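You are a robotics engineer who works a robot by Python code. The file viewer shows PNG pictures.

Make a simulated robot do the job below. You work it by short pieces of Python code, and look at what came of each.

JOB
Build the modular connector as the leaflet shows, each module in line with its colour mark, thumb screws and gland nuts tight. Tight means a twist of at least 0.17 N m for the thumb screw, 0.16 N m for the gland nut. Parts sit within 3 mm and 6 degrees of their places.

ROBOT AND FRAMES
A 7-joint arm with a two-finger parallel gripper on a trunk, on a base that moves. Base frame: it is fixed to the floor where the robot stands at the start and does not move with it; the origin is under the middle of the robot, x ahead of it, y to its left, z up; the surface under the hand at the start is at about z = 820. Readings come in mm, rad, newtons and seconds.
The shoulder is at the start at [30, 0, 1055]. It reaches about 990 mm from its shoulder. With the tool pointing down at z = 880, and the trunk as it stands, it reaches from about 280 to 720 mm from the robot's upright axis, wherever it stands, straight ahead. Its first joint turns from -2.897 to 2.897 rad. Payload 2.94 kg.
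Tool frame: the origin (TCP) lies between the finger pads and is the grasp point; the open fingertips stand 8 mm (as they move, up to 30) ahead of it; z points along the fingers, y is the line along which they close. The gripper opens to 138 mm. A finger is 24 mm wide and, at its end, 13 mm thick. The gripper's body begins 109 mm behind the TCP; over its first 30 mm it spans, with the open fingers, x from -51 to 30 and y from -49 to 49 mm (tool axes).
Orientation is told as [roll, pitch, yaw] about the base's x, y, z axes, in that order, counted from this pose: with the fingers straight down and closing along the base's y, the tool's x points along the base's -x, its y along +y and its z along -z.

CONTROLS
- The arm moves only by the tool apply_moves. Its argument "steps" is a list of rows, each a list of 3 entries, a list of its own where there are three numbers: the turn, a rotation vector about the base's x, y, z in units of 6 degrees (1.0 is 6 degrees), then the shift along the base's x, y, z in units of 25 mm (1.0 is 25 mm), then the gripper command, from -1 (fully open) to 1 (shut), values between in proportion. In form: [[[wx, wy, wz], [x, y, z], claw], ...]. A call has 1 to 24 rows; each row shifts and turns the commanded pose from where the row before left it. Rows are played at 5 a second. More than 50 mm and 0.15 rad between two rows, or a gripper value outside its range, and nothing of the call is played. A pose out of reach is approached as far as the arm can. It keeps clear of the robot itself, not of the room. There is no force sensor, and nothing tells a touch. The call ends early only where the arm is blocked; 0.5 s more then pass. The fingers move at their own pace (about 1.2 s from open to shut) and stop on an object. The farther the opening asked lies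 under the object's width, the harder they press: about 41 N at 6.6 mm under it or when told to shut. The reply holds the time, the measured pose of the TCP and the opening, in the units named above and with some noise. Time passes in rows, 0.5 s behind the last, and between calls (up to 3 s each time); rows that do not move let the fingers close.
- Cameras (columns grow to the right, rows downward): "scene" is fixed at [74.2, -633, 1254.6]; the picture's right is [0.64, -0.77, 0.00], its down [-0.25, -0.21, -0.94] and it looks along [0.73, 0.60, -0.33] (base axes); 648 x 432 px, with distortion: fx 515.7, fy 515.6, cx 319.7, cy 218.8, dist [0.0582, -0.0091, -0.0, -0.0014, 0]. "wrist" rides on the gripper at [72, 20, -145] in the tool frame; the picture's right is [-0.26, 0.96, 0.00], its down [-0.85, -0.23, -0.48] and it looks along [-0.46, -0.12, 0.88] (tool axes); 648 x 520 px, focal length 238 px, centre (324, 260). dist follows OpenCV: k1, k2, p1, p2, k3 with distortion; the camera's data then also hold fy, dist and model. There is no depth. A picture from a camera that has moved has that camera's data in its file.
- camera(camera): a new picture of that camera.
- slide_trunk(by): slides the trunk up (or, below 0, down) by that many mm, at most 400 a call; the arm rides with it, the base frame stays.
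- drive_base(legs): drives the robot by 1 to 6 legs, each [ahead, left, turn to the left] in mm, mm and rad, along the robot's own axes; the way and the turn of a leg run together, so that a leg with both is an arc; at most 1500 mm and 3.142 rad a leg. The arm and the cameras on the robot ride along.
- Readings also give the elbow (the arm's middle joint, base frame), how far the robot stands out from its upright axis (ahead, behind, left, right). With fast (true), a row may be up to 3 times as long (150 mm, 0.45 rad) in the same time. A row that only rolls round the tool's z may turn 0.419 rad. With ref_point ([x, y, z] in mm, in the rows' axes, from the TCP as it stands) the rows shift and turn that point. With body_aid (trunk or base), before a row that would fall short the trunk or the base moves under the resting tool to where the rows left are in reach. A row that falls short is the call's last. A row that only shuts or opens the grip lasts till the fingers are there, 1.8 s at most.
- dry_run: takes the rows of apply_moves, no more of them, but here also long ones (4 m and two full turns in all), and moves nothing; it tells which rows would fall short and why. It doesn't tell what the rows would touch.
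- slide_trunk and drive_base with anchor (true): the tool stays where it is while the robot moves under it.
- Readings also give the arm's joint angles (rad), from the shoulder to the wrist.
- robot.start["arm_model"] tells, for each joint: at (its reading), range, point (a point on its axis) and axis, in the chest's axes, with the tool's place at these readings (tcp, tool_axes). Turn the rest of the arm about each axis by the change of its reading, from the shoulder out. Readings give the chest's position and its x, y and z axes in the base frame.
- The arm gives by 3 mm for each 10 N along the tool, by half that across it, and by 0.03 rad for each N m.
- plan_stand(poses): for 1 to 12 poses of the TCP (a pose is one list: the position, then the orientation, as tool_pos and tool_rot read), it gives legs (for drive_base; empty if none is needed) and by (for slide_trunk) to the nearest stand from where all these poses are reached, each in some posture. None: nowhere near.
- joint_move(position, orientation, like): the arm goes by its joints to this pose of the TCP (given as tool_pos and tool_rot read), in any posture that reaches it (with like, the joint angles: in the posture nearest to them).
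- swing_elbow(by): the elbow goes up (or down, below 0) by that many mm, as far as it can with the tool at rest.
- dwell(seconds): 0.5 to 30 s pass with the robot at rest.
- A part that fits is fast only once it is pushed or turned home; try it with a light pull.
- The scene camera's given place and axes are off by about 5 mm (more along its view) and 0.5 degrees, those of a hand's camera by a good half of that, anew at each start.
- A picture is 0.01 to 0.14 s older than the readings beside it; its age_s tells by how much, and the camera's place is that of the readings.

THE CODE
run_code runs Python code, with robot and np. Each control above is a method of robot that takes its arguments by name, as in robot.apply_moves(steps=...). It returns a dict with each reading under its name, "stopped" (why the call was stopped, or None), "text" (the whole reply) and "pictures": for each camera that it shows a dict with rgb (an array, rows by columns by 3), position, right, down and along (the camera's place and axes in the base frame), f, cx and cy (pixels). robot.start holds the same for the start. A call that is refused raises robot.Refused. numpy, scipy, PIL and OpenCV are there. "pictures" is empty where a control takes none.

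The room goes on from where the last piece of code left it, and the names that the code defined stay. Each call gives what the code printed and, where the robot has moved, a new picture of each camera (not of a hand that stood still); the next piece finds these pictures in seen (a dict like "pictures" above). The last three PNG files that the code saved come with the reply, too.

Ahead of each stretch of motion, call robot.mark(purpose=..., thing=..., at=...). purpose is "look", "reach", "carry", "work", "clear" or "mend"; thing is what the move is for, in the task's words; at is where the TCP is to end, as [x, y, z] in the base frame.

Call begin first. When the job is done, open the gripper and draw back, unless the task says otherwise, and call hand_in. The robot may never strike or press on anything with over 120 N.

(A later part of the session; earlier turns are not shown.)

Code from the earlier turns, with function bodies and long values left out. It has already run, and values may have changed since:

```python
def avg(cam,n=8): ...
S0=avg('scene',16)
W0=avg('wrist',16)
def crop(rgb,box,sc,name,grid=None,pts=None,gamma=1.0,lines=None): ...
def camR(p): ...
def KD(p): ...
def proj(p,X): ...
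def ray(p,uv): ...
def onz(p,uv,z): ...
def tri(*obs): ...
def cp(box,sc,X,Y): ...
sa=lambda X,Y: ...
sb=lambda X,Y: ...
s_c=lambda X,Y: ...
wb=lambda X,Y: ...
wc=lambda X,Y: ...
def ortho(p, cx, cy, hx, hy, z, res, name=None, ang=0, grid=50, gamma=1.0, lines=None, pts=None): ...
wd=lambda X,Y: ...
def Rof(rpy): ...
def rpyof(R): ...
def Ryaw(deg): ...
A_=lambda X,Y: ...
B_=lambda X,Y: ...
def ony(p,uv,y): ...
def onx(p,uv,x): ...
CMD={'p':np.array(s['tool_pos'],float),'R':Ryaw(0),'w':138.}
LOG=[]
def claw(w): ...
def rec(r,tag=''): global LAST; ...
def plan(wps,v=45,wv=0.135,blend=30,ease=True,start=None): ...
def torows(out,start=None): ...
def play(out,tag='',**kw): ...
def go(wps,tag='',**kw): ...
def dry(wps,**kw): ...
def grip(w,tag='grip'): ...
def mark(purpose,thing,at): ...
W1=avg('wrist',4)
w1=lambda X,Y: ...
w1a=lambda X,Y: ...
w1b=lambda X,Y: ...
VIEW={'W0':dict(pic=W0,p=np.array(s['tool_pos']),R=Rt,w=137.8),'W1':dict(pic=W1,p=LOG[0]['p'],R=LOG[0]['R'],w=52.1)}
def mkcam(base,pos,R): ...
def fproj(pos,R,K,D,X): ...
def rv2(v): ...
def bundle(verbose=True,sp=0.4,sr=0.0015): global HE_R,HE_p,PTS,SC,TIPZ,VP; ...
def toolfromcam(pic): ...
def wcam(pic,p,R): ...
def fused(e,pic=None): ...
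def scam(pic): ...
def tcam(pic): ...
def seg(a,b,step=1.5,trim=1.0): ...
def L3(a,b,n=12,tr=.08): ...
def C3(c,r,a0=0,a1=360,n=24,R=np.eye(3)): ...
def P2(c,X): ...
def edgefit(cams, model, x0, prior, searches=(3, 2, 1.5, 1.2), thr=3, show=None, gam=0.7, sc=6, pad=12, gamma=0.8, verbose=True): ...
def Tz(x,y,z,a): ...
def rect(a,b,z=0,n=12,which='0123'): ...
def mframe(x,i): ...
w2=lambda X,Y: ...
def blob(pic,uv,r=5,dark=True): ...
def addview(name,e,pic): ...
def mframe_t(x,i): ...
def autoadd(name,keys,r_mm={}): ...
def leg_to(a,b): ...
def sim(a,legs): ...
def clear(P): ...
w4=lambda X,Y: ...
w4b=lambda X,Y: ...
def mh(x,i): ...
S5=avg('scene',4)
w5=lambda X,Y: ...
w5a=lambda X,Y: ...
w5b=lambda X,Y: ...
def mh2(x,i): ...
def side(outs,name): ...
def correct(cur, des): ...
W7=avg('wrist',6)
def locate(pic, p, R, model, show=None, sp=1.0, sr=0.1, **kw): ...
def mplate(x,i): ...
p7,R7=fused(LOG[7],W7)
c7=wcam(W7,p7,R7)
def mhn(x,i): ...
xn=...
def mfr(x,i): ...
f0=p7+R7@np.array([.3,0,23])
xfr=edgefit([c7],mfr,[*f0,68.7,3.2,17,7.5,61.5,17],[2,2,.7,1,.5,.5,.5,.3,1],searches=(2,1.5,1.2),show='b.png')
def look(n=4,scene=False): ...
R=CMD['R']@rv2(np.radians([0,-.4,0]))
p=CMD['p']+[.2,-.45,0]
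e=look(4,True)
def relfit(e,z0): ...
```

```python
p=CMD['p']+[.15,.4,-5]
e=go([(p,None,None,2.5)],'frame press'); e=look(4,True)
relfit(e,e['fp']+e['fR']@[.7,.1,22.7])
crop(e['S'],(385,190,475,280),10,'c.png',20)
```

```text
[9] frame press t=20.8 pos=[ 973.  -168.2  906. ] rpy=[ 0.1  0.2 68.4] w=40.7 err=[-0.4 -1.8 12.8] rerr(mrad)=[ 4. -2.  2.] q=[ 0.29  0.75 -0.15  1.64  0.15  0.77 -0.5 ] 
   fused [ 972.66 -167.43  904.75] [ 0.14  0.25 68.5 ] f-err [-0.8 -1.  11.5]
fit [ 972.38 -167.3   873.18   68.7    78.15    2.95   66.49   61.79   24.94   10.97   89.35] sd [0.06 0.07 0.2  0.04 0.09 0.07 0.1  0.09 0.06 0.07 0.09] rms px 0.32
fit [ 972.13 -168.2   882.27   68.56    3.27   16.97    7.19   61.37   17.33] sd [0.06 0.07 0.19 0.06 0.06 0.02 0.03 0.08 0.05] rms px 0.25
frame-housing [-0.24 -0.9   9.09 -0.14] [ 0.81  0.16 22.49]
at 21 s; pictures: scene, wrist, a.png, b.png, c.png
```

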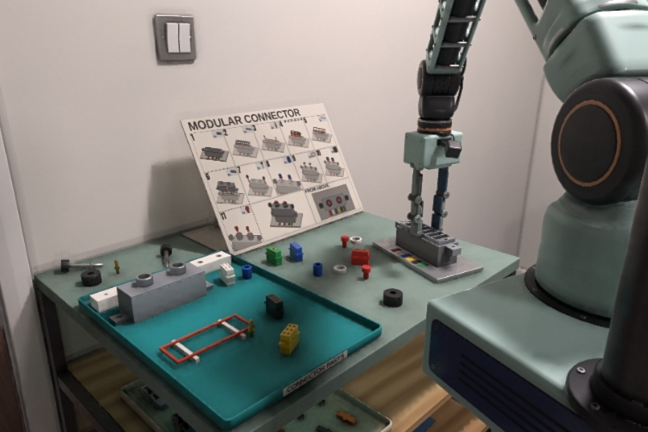

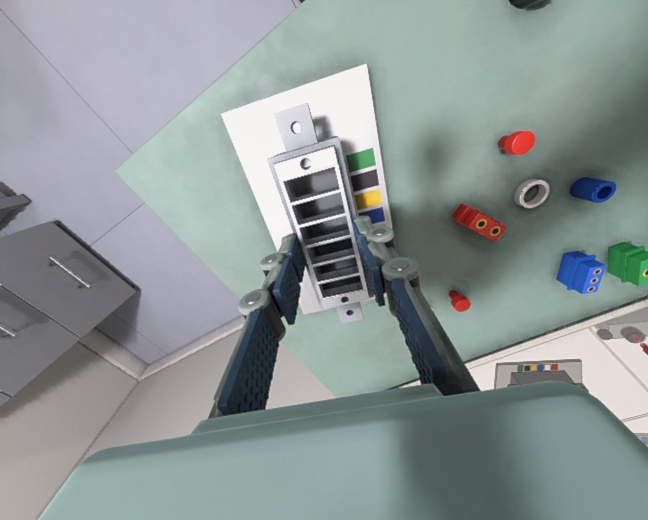

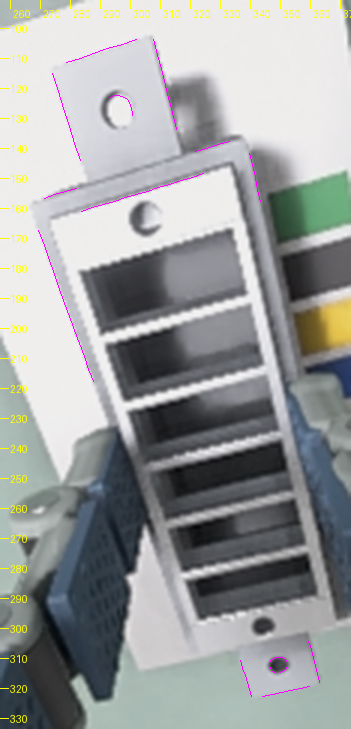

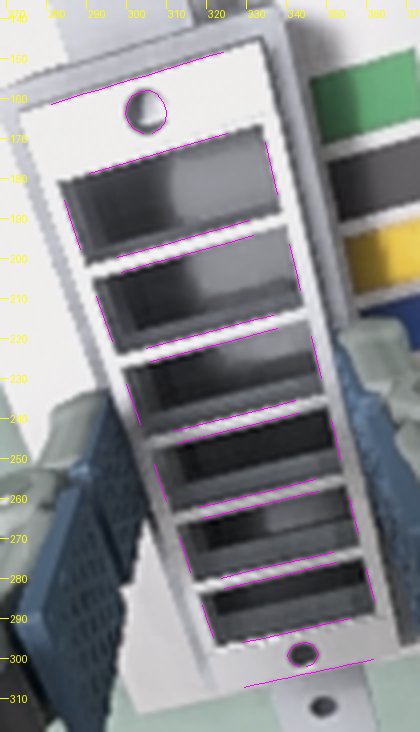

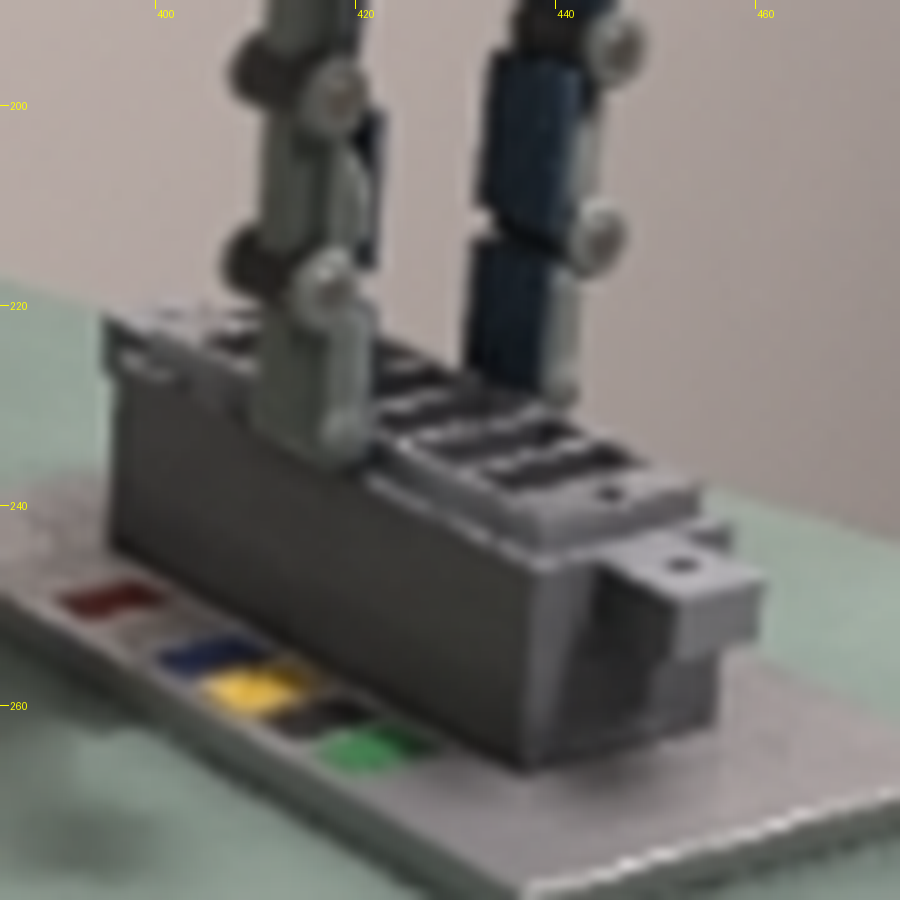

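```python
p=CMD['p'].copy(); p[2]=907.2; p[:2]+=[-.2,-.6]
e=go([(p,None,None,5)],'frame pull'); e=look(4,True)
relfit(e,e['fp']+e['fR']@[.7,.1,22.7]);
```

```text
[10] frame pull t=22.1 pos=[ 972.5 -166.6  908.8] rpy=[ 0.1  0.3 68.4] w=40.7 err=[-0.7  0.4  1.6] rerr(mrad)=[ 1. -2.  1.] q=[ 0.28  0.74 -0.15  1.65  0.15  0.78 -0.49] 
   fused [ 973.18 -166.86  908.08] [ 0.09  0.37 68.39] f-err [-0.   0.2  0.9]
fit [ 972.92 -166.76  873.53   68.62   78.1     2.99   66.56   61.72   24.94   11.     89.39] sd [0.06 0.07 0.19 0.04 0.08 0.07 0.12 0.09 0.06 0.07 0.08] rms px 0.32
fit [ 972.67 -167.67  885.49   68.45    3.27   16.97    7.2    61.39   17.35] sd [0.06 0.07 0.18 0.06 0.06 0.02 0.03 0.08 0.05] rms px 0.23
frame-housing [-0.24 -0.91 11.96 -0.17] [ 0.79  0.13 22.6 ]
at 22 s; pictures: scene, wrist, a.png, b.png
```

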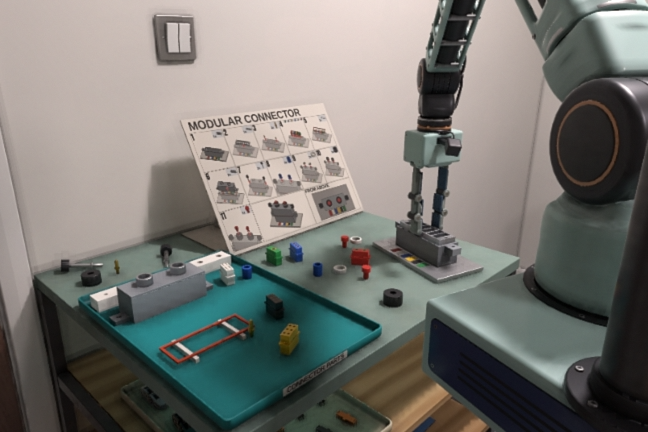

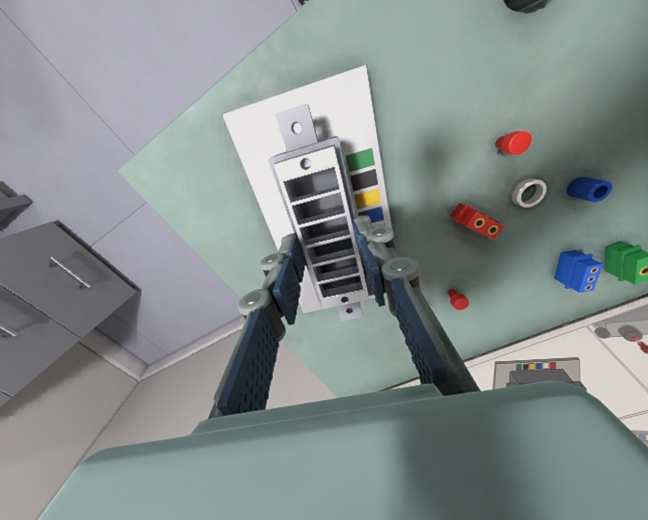

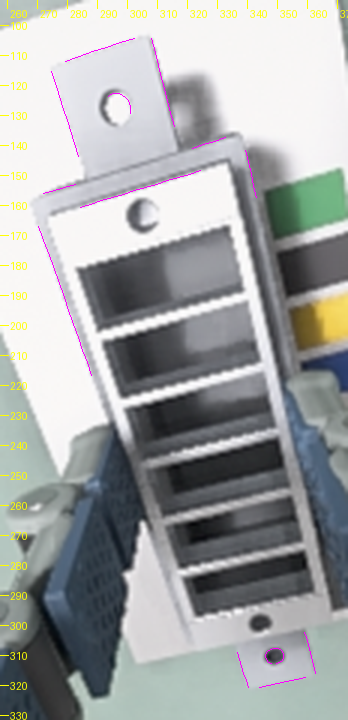

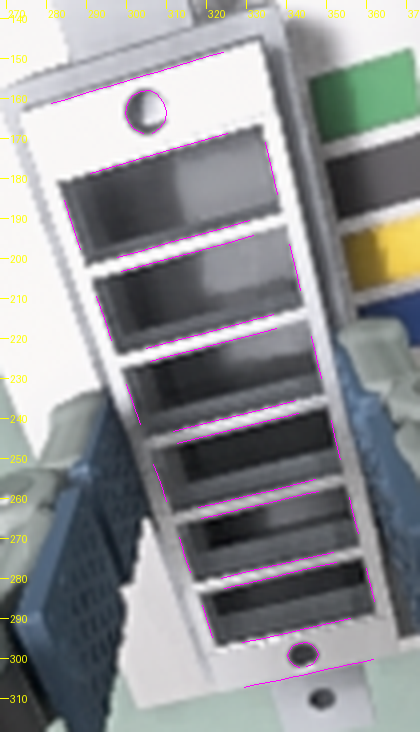

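```python
S5c=scam(S5)
def mfs(x,i):
    T=Tz(x[0],x[1],x[2],68.7)
    return [T(l) for l in [L3([-61.8,-19,0],[-61.8,19,0]),L3([-61.8,-19,-x[3]],[-61.8,19,-x[3]]),L3([-60,20.6,0],[-20,20.6,0]),L3([-60,20.6,-x[3]],[-20,20.6,-x[3]]),L3([-60,-20.6,0],[-30,-20.6,0]),L3([-61.8,-20.6,-2],[-61.8,-20.6,-9],4),L3([30,20.6,0],[60,20.6,0]),L3([30,20.6,-x[3]],[60,20.6,-x[3]])]]
f5=VP['W5'][0]+VP['W5'][1]@[.7,.1,23]; print(f5)
x5=edgefit([S5c],mfs,[*f5,12],[1,1,2,3],searches=(1.5,1.2),show='a.png',sc=9)
def mfs2(x,i):
    T=Tz(x[0],x[1],x[2],68.7)
    return [T(l) for l in [L3([-61.8,-19,0],[-61.8,19,0]),L3([-60,20.6,0],[-20,20.6,0]),L3([-60,-20.6,0],[-30,-20.6,0]),L3([-61.8,-20.6,-1],[-61.8,-20.6,-5],4)]]
x9=edgefit([LOG[9]['S']],mfs2,[973.4,-167.4,881],[.3,.3,3],searches=(1.5,1.2),show='b.png',sc=9)
print(LOG[9]['fp'])
tips=[LOG[9]['fp']+LOG[9]['fR']@[a,b,27.3] for a in(-12,12) for b in(21,34,-21,-34)]
o=[crop(q,(395,205,465,255),12,None,10,pts=P2(SC,np.array(tips)) if q is LOG[9]['S'] else None) for q in (S0,LOG[9]['S'])]; side(o,'c.png')
```

```text
[ 974.8  -168.5   901.06]
fit [ 975.23 -168.78  899.71   12.12] sd [1.01 0.53 0.44 0.24] rms px 0.5
fit [ 973.27 -166.62  880.4 ] sd [0.34 0.3  0.21] rms px 0.3
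[ 972.66 -167.43  904.75]
at 22 s; pictures: a.png, b.png, c.png
```

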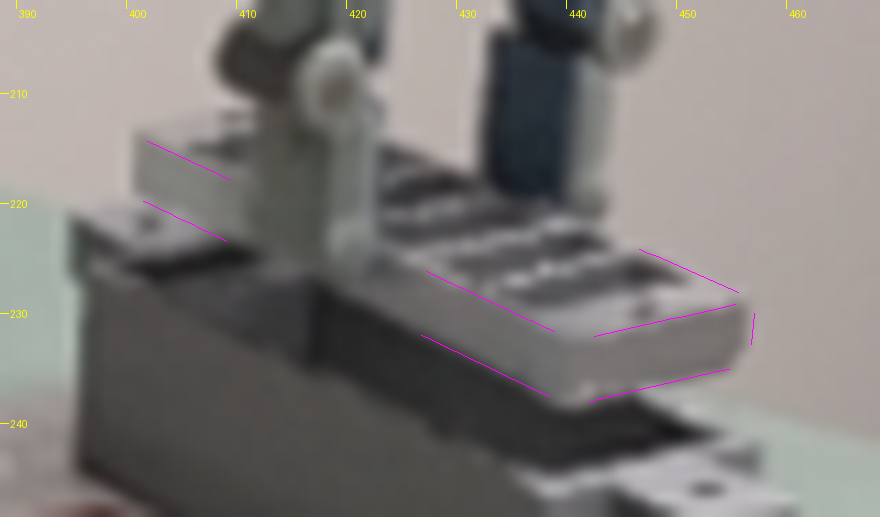

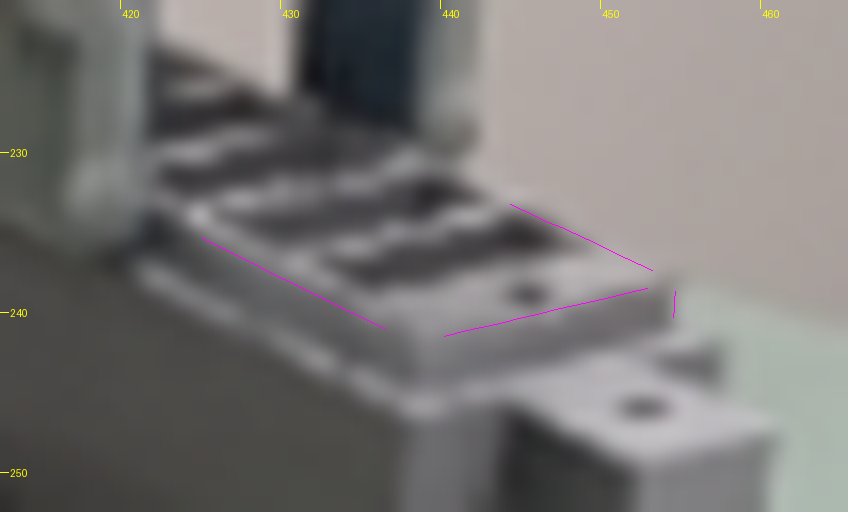

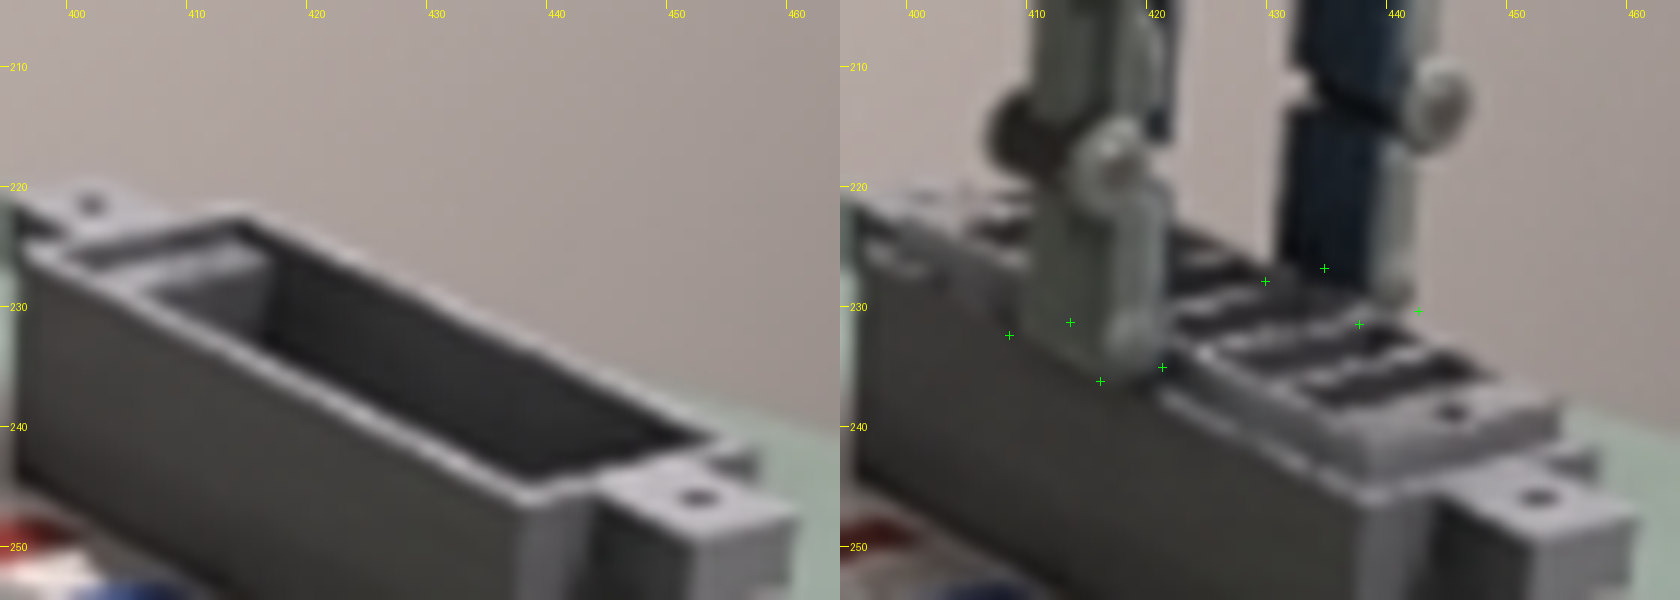

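```python
print(onx(tcam(W0),A_(270,138),11.4), onx(tcam(W0),A_(232,135),11.4),onx(tcam(W0),A_(154,160),11.4), onx(tcam(W1),w1a(1160,145),11.4), onx(tcam(W1),w1a(1080,143),11.4),onx(tcam(W1),w1a(992,180),11.4))
p=CMD['p'].copy()
mark('work','frame',[p[0],p[1],905])
e=go([([p[0],p[1],913],None,None,5),([p[0],p[1],913],None,None,5),([p[0],p[1],893],None,None,4)],'frame again',ease=False); e=look(4)
a=relfit(e,e['fp']+e['fR']@[.7,.1,22.7])
e=go([([p[0],p[1],905.4],None,None,5)],'light pull'); e=look(4)
a=relfit(e,e['fp']+e['fR']@[.7,.1,22.7])
```

```text
[11.4  82.19  2.19] [11.4  79.38  6.07] [11.4  69.16  4.35] [11.4  38.53 24.56] [11.4  33.5  29.19] [11.4  26.52 26.21]
[11] frame again t=23.8 pos=[ 973.9 -167.2  904.3] rpy=[ 0.1  0.1 68.5] w=40.7 err=[ 0.7 -0.2 11.3] rerr(mrad)=[ 6. -3.  4.] q=[ 0.29  0.75 -0.15  1.65  0.15  0.76 -0.5 ] 
   fused [ 973.73 -167.19  904.13] [ 0.12  0.07 68.47] f-err [ 0.5 -0.2 11.1]
fit [ 973.49 -166.91  872.81   68.63   78.14    2.93   66.52   61.83   24.91   10.93   89.35] sd [0.06 0.08 0.2  0.04 0.09 0.07 0.11 0.1  0.06 0.07 0.09] rms px 0.32
fit [ 973.22 -167.9   881.85   68.5     3.26   16.98    7.19   61.36   17.31] sd [0.06 0.07 0.2  0.06 0.06 0.02 0.03 0.09 0.05] rms px 0.25
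frame-housing [-0.27 -0.99  9.03 -0.14] [ 0.82  0.17 22.29]
[12] light pull t=25.1 pos=[ 972.8 -167.3  906.7] rpy=[ 0.1  0.2 68.5] w=40.7 err=[-0.4 -0.3  1.3] rerr(mrad)=[ 4. -2.  4.] q=[ 0.29  0.74 -0.15  1.66  0.15  0.76 -0.5 ] 
   fused [ 972.93 -167.41  906.46] [ 0.07  0.19 68.52] f-err [-0.3 -0.4  1.1]
fit [ 973.05 -167.3   873.73   68.65   78.14    3.     66.52   61.82   24.93   11.     89.37] sd [0.07 0.07 0.2  0.04 0.09 0.07 0.11 0.1  0.06 0.07 0.09] rms px 0.34
fit [ 972.41 -168.2   884.27   68.52    3.32   16.97    7.2    61.33   17.32] sd [0.06 0.07 0.2  0.06 0.07 0.02 0.03 0.09 0.05] rms px 0.23
frame-housing [-0.65 -0.9  10.54 -0.13] [ 0.85  0.18 22.2 ]
at 25 s; pictures: scene, wrist, a.png, b.png
```

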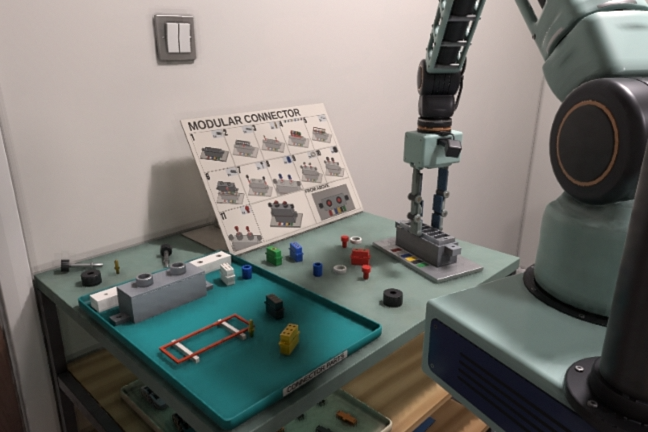

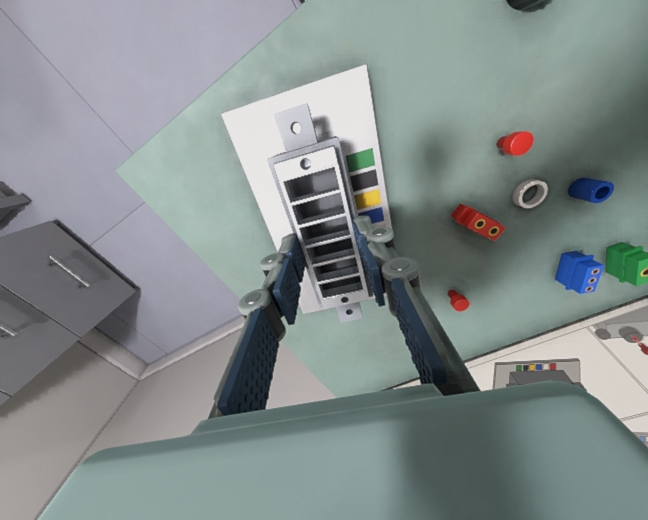

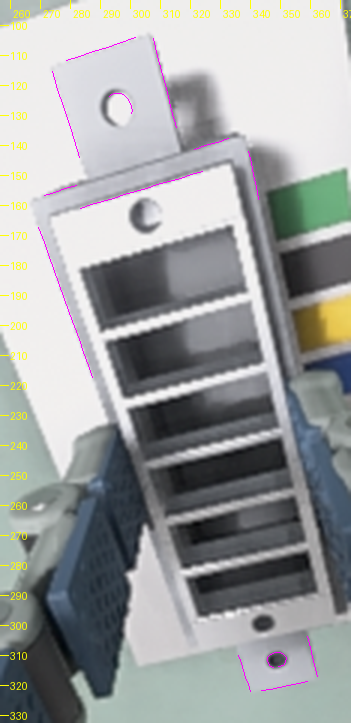

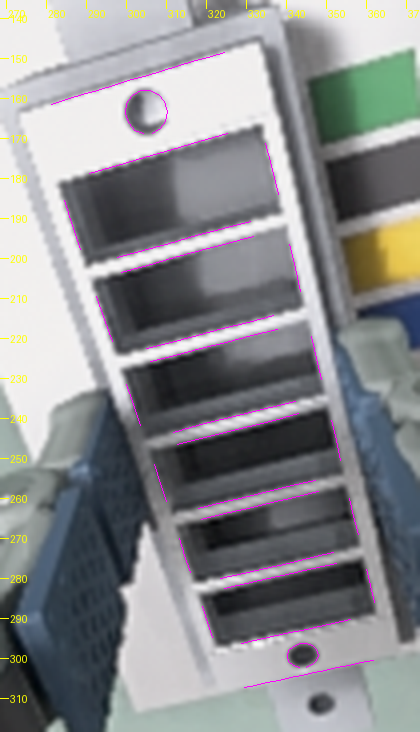

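```python
cW={k:wcam(VIEW[k]['pic'],*VP[k]) for k in VP}
def sil(c,a,b,r,n=6,tr=.12,sides=(1,-1)):
    a=np.array(a,float);b=np.array(b,float);ax=(b-a)/np.linalg.norm(b-a)
    v=c['position']-(a+b)/2; v=v-ax*(v@ax); D=np.linalg.norm(v); v/=D; s_=np.cross(ax,v)
    k=r/D; return [L3(a+r*(k*v+sg*np.sqrt(1-k*k)*s_),b+r*(k*v+sg*np.sqrt(1-k*k)*s_),n,tr) for sg in sides]
def arc(c,ctr,r,far,half=70,n=9,ax=(0,0,1)):
    ax=np.array(ax,float); ctr=np.array(ctr,float); v=c['position']-ctr; v=v-ax*(v@ax); v/=np.linalg.norm(v); s_=np.cross(ax,v)
    t=np.radians(np.linspace(-half,half,n)); return ctr+r*((-1 if far else 1)*np.cos(t)[:,None]*v+np.sin(t)[:,None]*s_)
def mpin(cams):
    def m(x,i):
        c=cams[i]; P=lambda h:np.array([x[0],x[1],x[2]+h])
        return sil(c,P(x[4]+2.5),P(x[3]-2),x[5])+sil(c,P(1),P(x[4]-4),x[5],4)+[arc(c,P(x[3]),x[7],True,50,5),arc(c,P(0),x[7],False,50,5)]
    return m
o=[]
for k,nm in [('W1','pin1'),('W2','pin1'),('W4','pin1'),('W3','pin2'),('W1','pin2'),('W4','pin2')]:
    uv=P2(cW[k],PTS[nm]-[0,0,15])[0]; o.append(crop(cW[k],(uv[0]-20,uv[1]-20,uv[0]+20,uv[1]+20),8,None,10,gamma=.8,pts=P2(cW[k],[PTS[nm]-[0,0,h] for h in (0,10,20,30)])))
side(o,'a.png'); print(PTS['pin1'],PTS['pin2'])
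o=[]
for nm in('pin1','pin2'):
    uv=P2(SC,PTS[nm]-[0,0,15])[0]; o.append(crop(SC,(uv[0]-15,uv[1]-15,uv[0]+15,uv[1]+15),20,None,10,gamma=.8,pts=P2(SC,[PTS[nm]-[0,0,h] for h in (0,10,20,30)])))
side(o,'b.png')
```

```text
[ 536.65 -116.87  853.55] [528.62 242.89 851.09]
at 25 s; pictures: a.png, b.png
```

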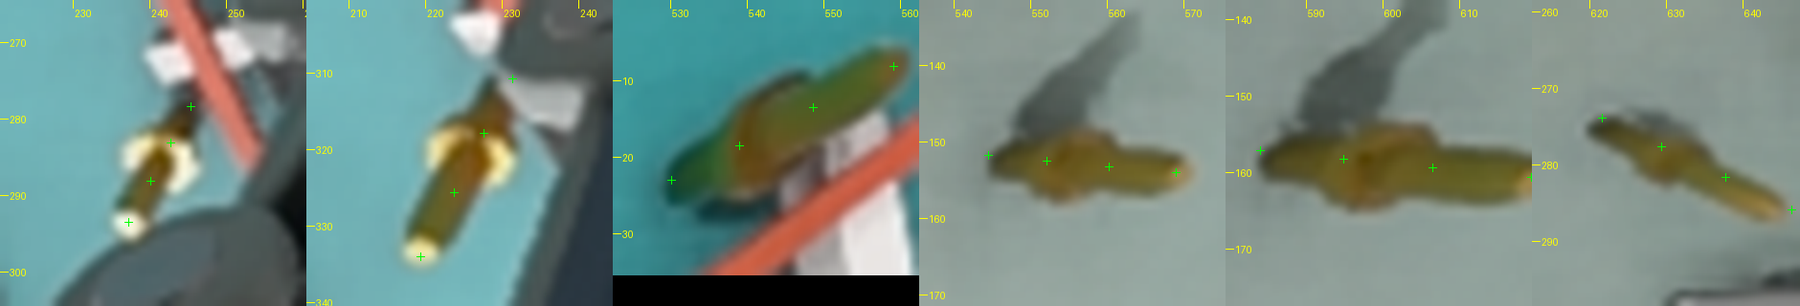

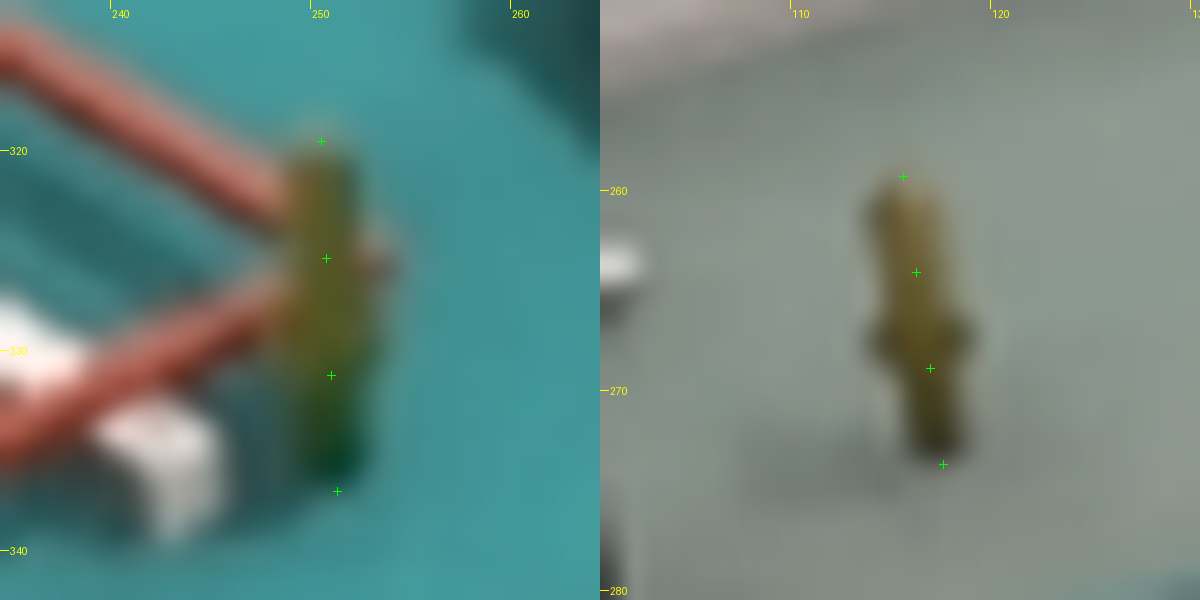

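```python
p=CMD['p'].copy(); p[2]=902.5
mark('carry','frame',p)
play([(p,CMD['R'],30),(p,CMD['R'],30)],'set down')
mark('clear','frame',p+[0,0,35])
grip(52); e=look(4); a=relfit(e,e['fp']+e['fR']@[.7,.1,22.7]); XN0,XF0=a
Rp=Ryaw(68.7)
pp=np.array([*PTS['pin1'][:2],0])-Rp@[6,0,0]
mark('reach','guide pin',[pp[0],pp[1],866])
e=go([(p+[0,0,40],None,None,30),([620,-118,935],Rp,22),([pp[0],pp[1],895],None,None,30)],'over pin1'); e=look(4,True)
crop(e['W'],(270,170,400,300),9,'a.png',10,gamma=.7,pts=P2(e['c'],[PTS['pin1']-[0,0,h] for h in (0,16,28.5)]))
crop(e['S'],(385,200,475,280),10,'b.png',20)
```

```text
[13] set down t=25.6 pos=[ 972.8 -167.8  906.4] rpy=[ 0.2  0.3 68.4] w=40.7 err=[-0.4 -0.8  3.9] rerr(mrad)=[ 3. -1.  2.] q=[ 0.29  0.74 -0.15  1.65  0.14  0.77 -0.49] 
[14] grip t=26.2 pos=[ 973.1 -167.9  903.6] rpy=[ 0.1  0.5 68.5] w=52.4 err=[-0.1 -0.9  1.1] rerr(mrad)=[-0. -0.  4.] q=[ 0.29  0.74 -0.15  1.66  0.15  0.76 -0.49] 
   fused [ 972.47 -167.8   902.92] [ 0.17  0.46 68.53] f-err [-0.7 -0.8  0.4]
fit [ 972.59 -166.41  873.39   68.69   78.13    3.     66.37   61.83   24.98   11.02   89.43] sd [0.06 0.07 0.19 0.04 0.08 0.07 0.08 0.09 0.06 0.06 0.08] rms px 0.27
fit [ 972.09 -169.1   881.1    68.51    3.78   17.07    7.52   60.62   17.44] sd [0.09 0.11 0.32 0.07 0.09 0.04 0.04 0.13 0.05] rms px 0.29
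frame-housing [-0.49 -2.69  7.71 -0.18] [ 1.17 -0.19 21.83]
[15] over pin1 t=29.3 pos=[ 537.2 -112.1  896.2] rpy=[-0.2  0.  68.7] w=22.1 err=[-1.6 -0.8  1.2] rerr(mrad)=[-1. -3. -0.] q=[-0.62  0.59 -0.11  1.99  0.11  0.57  0.43] 
   fused [ 537.82 -111.78  895.7 ] [-0.17  0.03 68.77] f-err [-1.  -0.5  0.7]
at 29 s; pictures: scene, wrist, a.png, b.png
```

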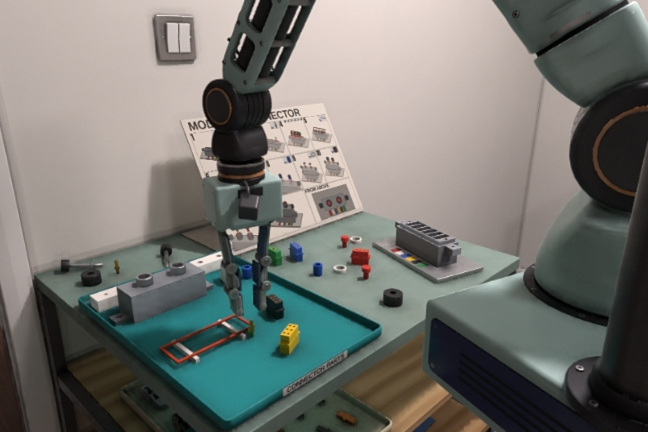

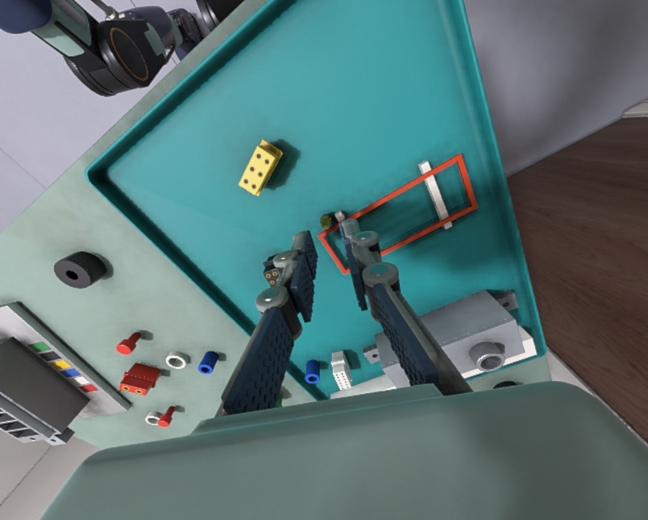

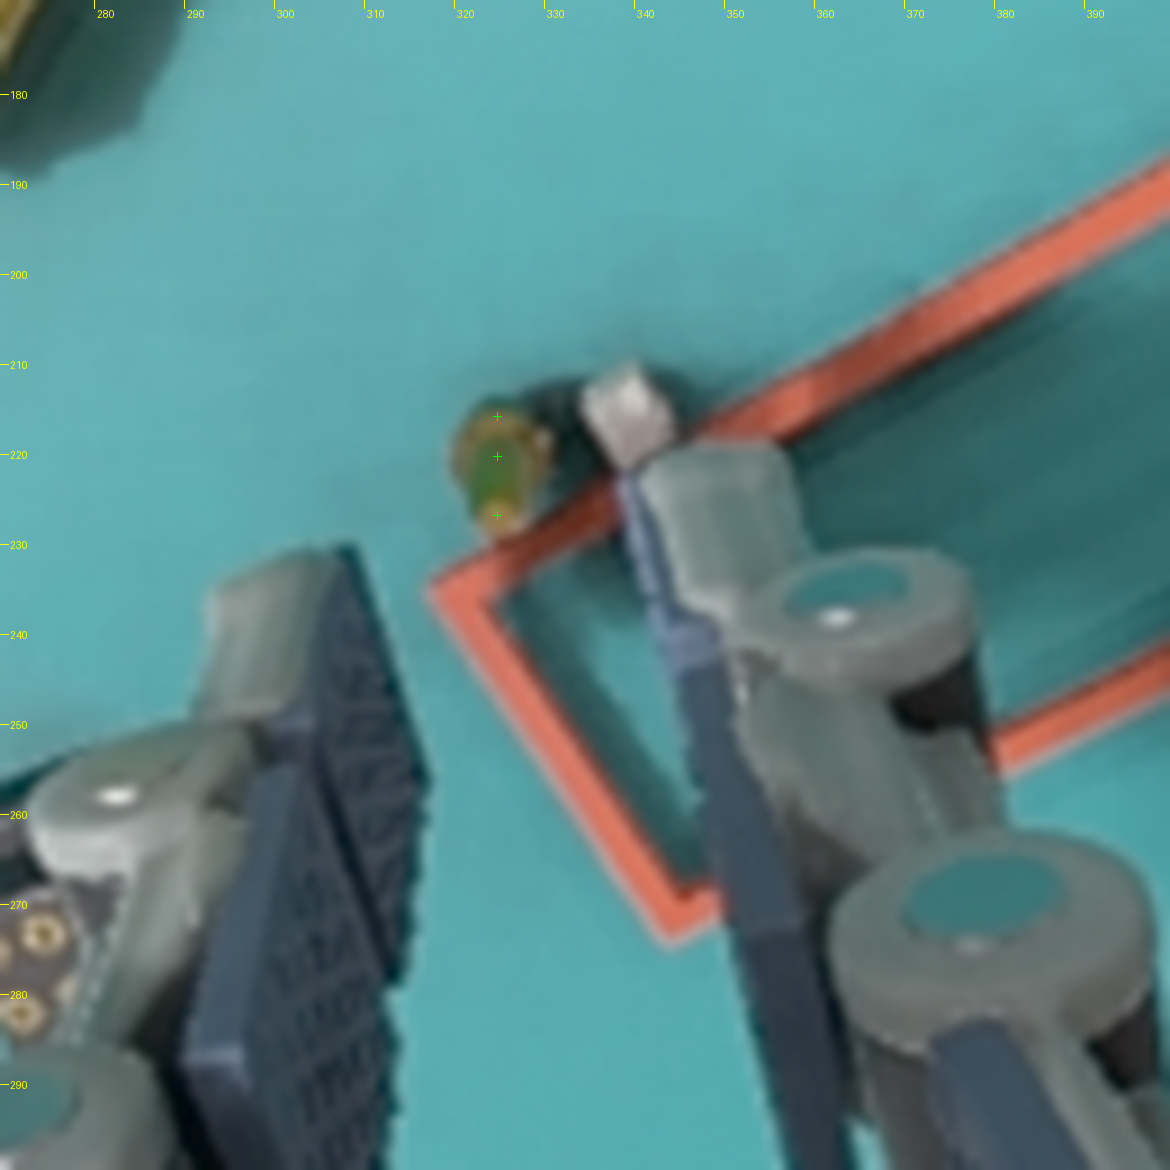

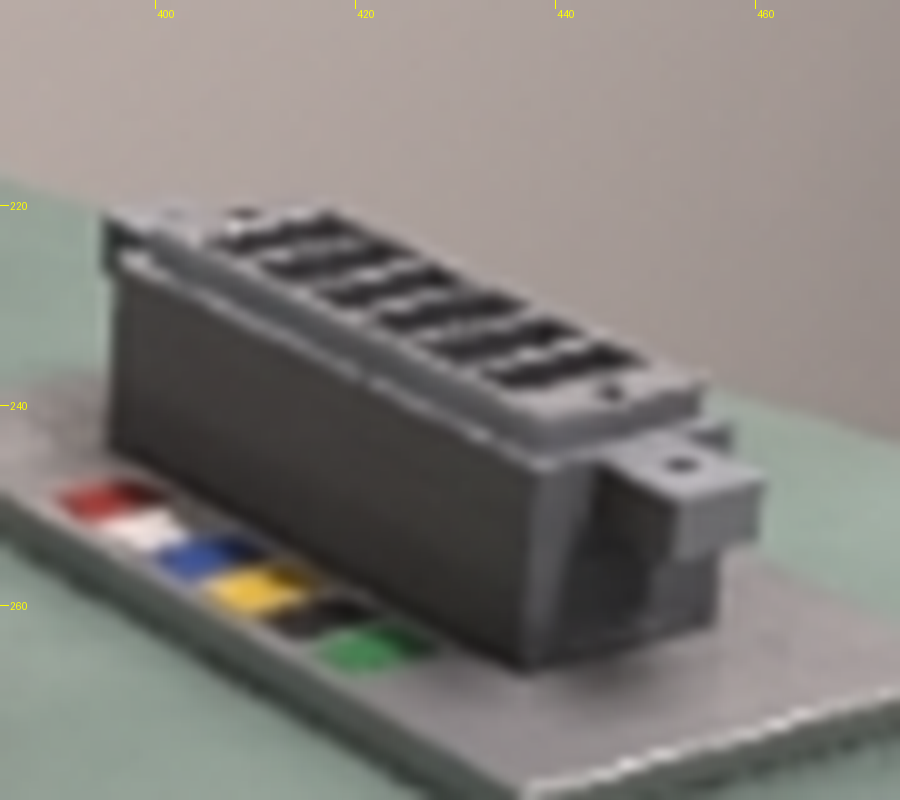

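```python
q=lambda X,Y:cp((270,170),9,X,Y); tc=tcam(e['W'])
print(onx(tc,q(354,545),11.4),onx(tc,q(432,783),-11.4),onx(tc,q(615,478),11.4))
for nm,uv in (('top',q(498,518)),): print(e['fR'].T@(onz(e['c'],uv,853.5)-e['fp']), e['fR'].T@(onz(e['c'],q(501,452),837)-e['fp']))
e14=LOG[14]
XN0,XF0=relfit(e14,e14['fp']+e14['fR']@[.7,.1,20.5])
```

```text
[ 11.4  -11.44  26.76] [-11.4  -11.15  25.84] [11.4  10.93 26.73]
[ 4.9  -0.69 42.2 ] [ 5.34 -0.19 58.7 ]
fit [ 972.59 -166.41  873.39   68.69   78.13    3.     66.37   61.83   24.98   11.02   89.43] sd [0.06 0.07 0.19 0.04 0.08 0.07 0.08 0.09 0.06 0.06 0.08] rms px 0.27
fit [ 972.52 -167.57  882.57   68.52    3.29   16.95    7.17   61.96   17.31] sd [0.06 0.06 0.18 0.06 0.06 0.02 0.03 0.13 0.05] rms px 0.32
frame-housing [-0.06 -1.16  9.18 -0.17] [-0.4  -0.02 20.35]
at 29 s; pictures: a.png, b.png
```

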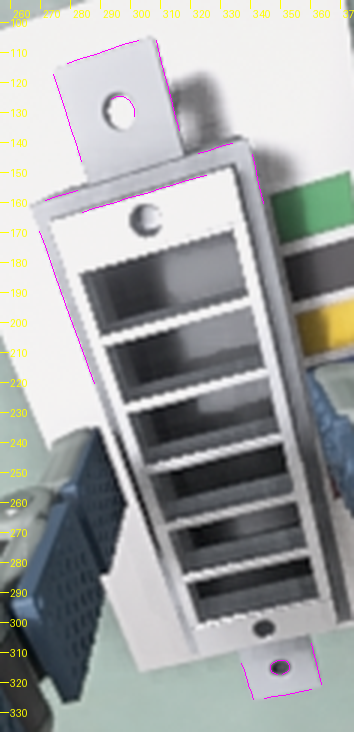

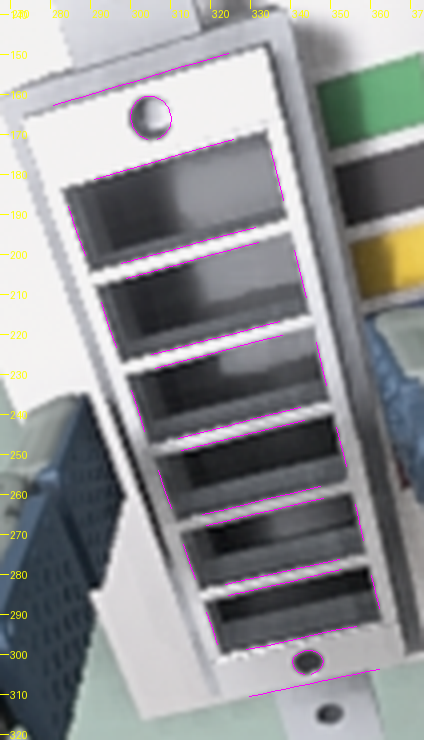

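```python
p=CMD['p']+e['fR']@[-.5,-.3,0]; p[2]=866.8
mark('reach','guide pin',p)
e=go([(p,None,16,14)],'at pin1'); e=look(4)
c1=crop(e['W'],(290,200,370,280),10,None,10,gamma=.7,pts=P2(e['c'],[PTS['pin1']-[0,0,h] for h in (0,16,28.5)]))
print(e['fR'].T@(PTS['pin1']-e['fp']))
c1.save('a.png')
```

```text
[16] at pin1 t=30.5 pos=[ 539.1 -111.3  867.6] rpy=[-0.1  0.1 68.7] w=15.8 err=[-0.2 -0.4  0.8] rerr(mrad)=[-3. -1. -0.] q=[-0.6   0.66 -0.1   1.98  0.12  0.51  0.42] 
   fused [ 540.24 -110.79  866.81] [-0.12  0.15 68.8 ] f-err [0.9 0.1 0. ]
[ 6.93  1.17 13.27]
at 30 s; pictures: scene, wrist, a.png
```

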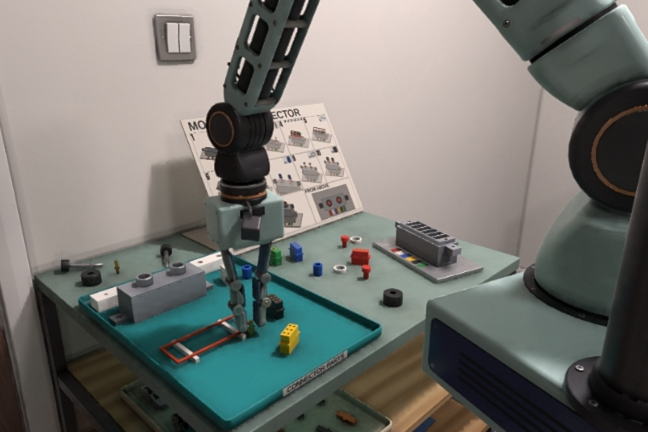

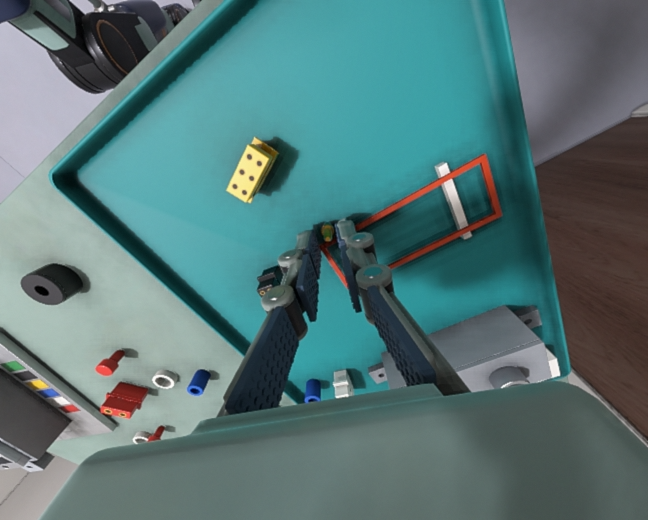

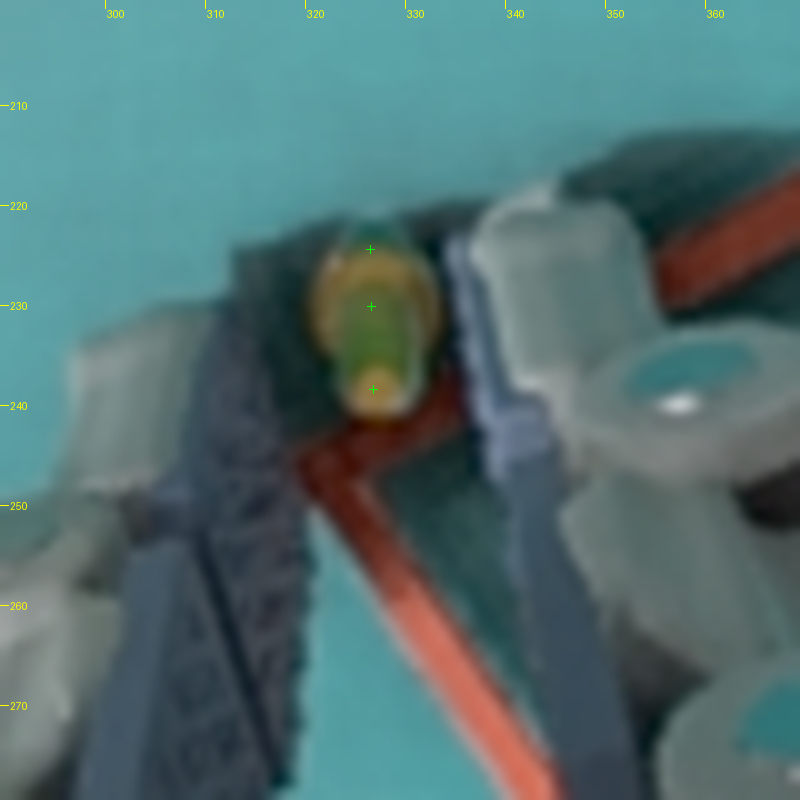

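```python
p=CMD['p']+e['fR']@[0.3,1.2,0]
play([(p,CMD['R'],12),(p,CMD['R'],12),(p,CMD['R'],0),(p,CMD['R'],0)],'grip pin1'); e=look(4)
c1=crop(e['W'],(290,200,370,280),10,None,10,gamma=.7); c1.save('a.png')
```

```text
[17] grip pin1 t=31.8 pos=[ 538.3 -110.8  867.9] rpy=[-0.1  0.2 68.9] w=6.0 err=[ 0.2 -0.   1.1] rerr(mrad)=[-4. -1.  3.] q=[-0.61  0.66 -0.1   1.98  0.12  0.51  0.42] 
   fused [ 538.39 -110.86  867.71] [-0.06  0.12 68.89] f-err [ 0.3 -0.1  0.9]
at 32 s; pictures: scene, wrist, a.png
```

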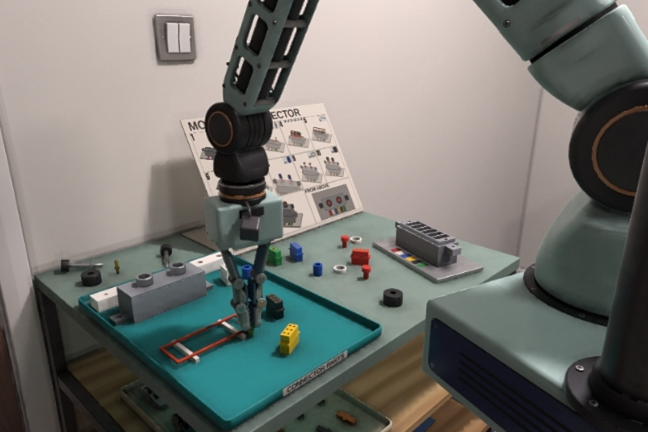

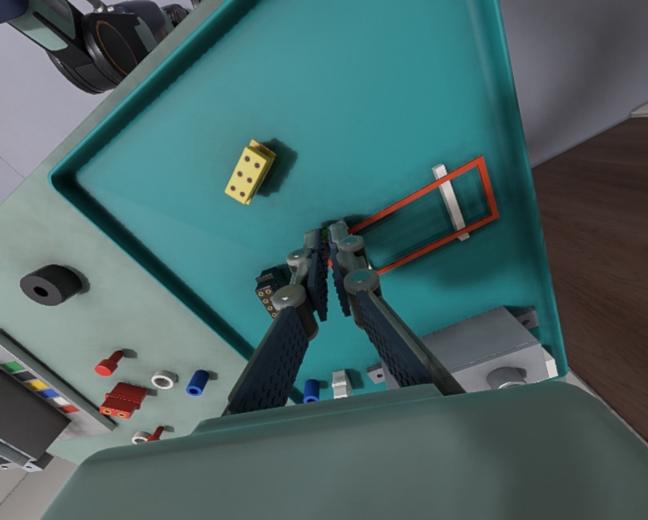

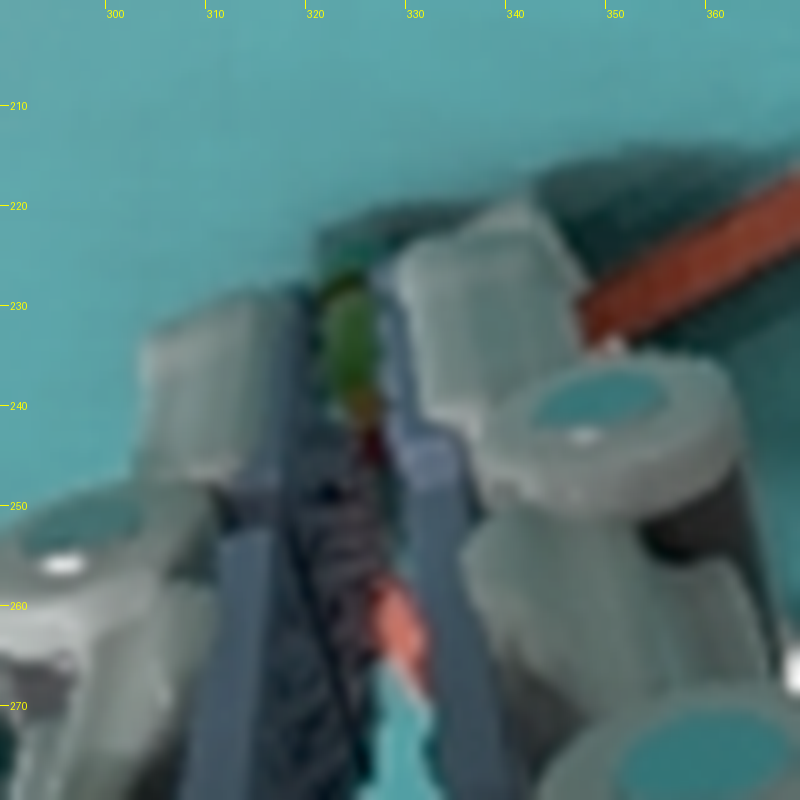

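```python
HC=np.array([973.2,-167.2,873.6]); HA=68.65; HT=Tz(*HC,HA)
hole1=HT([-56.9,0,7.3]); pin_t=np.array([6.3,0,42.7])
Rp=Ryaw(HA); pd=hole1-Rp@pin_t
mark('carry','guide pin',pd-[0,0,10])
e=go([(CMD['p']+[0,0,45],None,None,25),([700,-150,950],Rp,None),([pd[0]-25,pd[1]+5,955],None,None),(pd+[0,0,15],None,None,20)],'pin over hole'); e=look(6,True)
crop(e['W'],(270,150,400,290),8,'a.png',10,gamma=.8,pts=P2(e['c'],[hole1,HT([-78.1,0,0]),e['fp']+e['fR']@pin_t]))
crop(e['S'],(410,190,475,260),14,'b.png',10,pts=P2(SC,[hole1,e['fp']+e['fR']@pin_t]))
```

```text
[18] pin over hole t=35.0 pos=[ 953.5 -215.4  939.8] rpy=[ 0.  -0.1 68.8] w=6.0 err=[-1.3 -1.1  1.2] rerr(mrad)=[ 2. -1.  3.] q=[ 0.3   0.58 -0.18  1.84  0.14  0.73 -0.55] 
   fused [ 954.6  -215.17  939.33] [-0.01 -0.16 68.88] f-err [-0.2 -0.8  0.7]
at 35 s; pictures: scene, wrist, a.png, b.png
```

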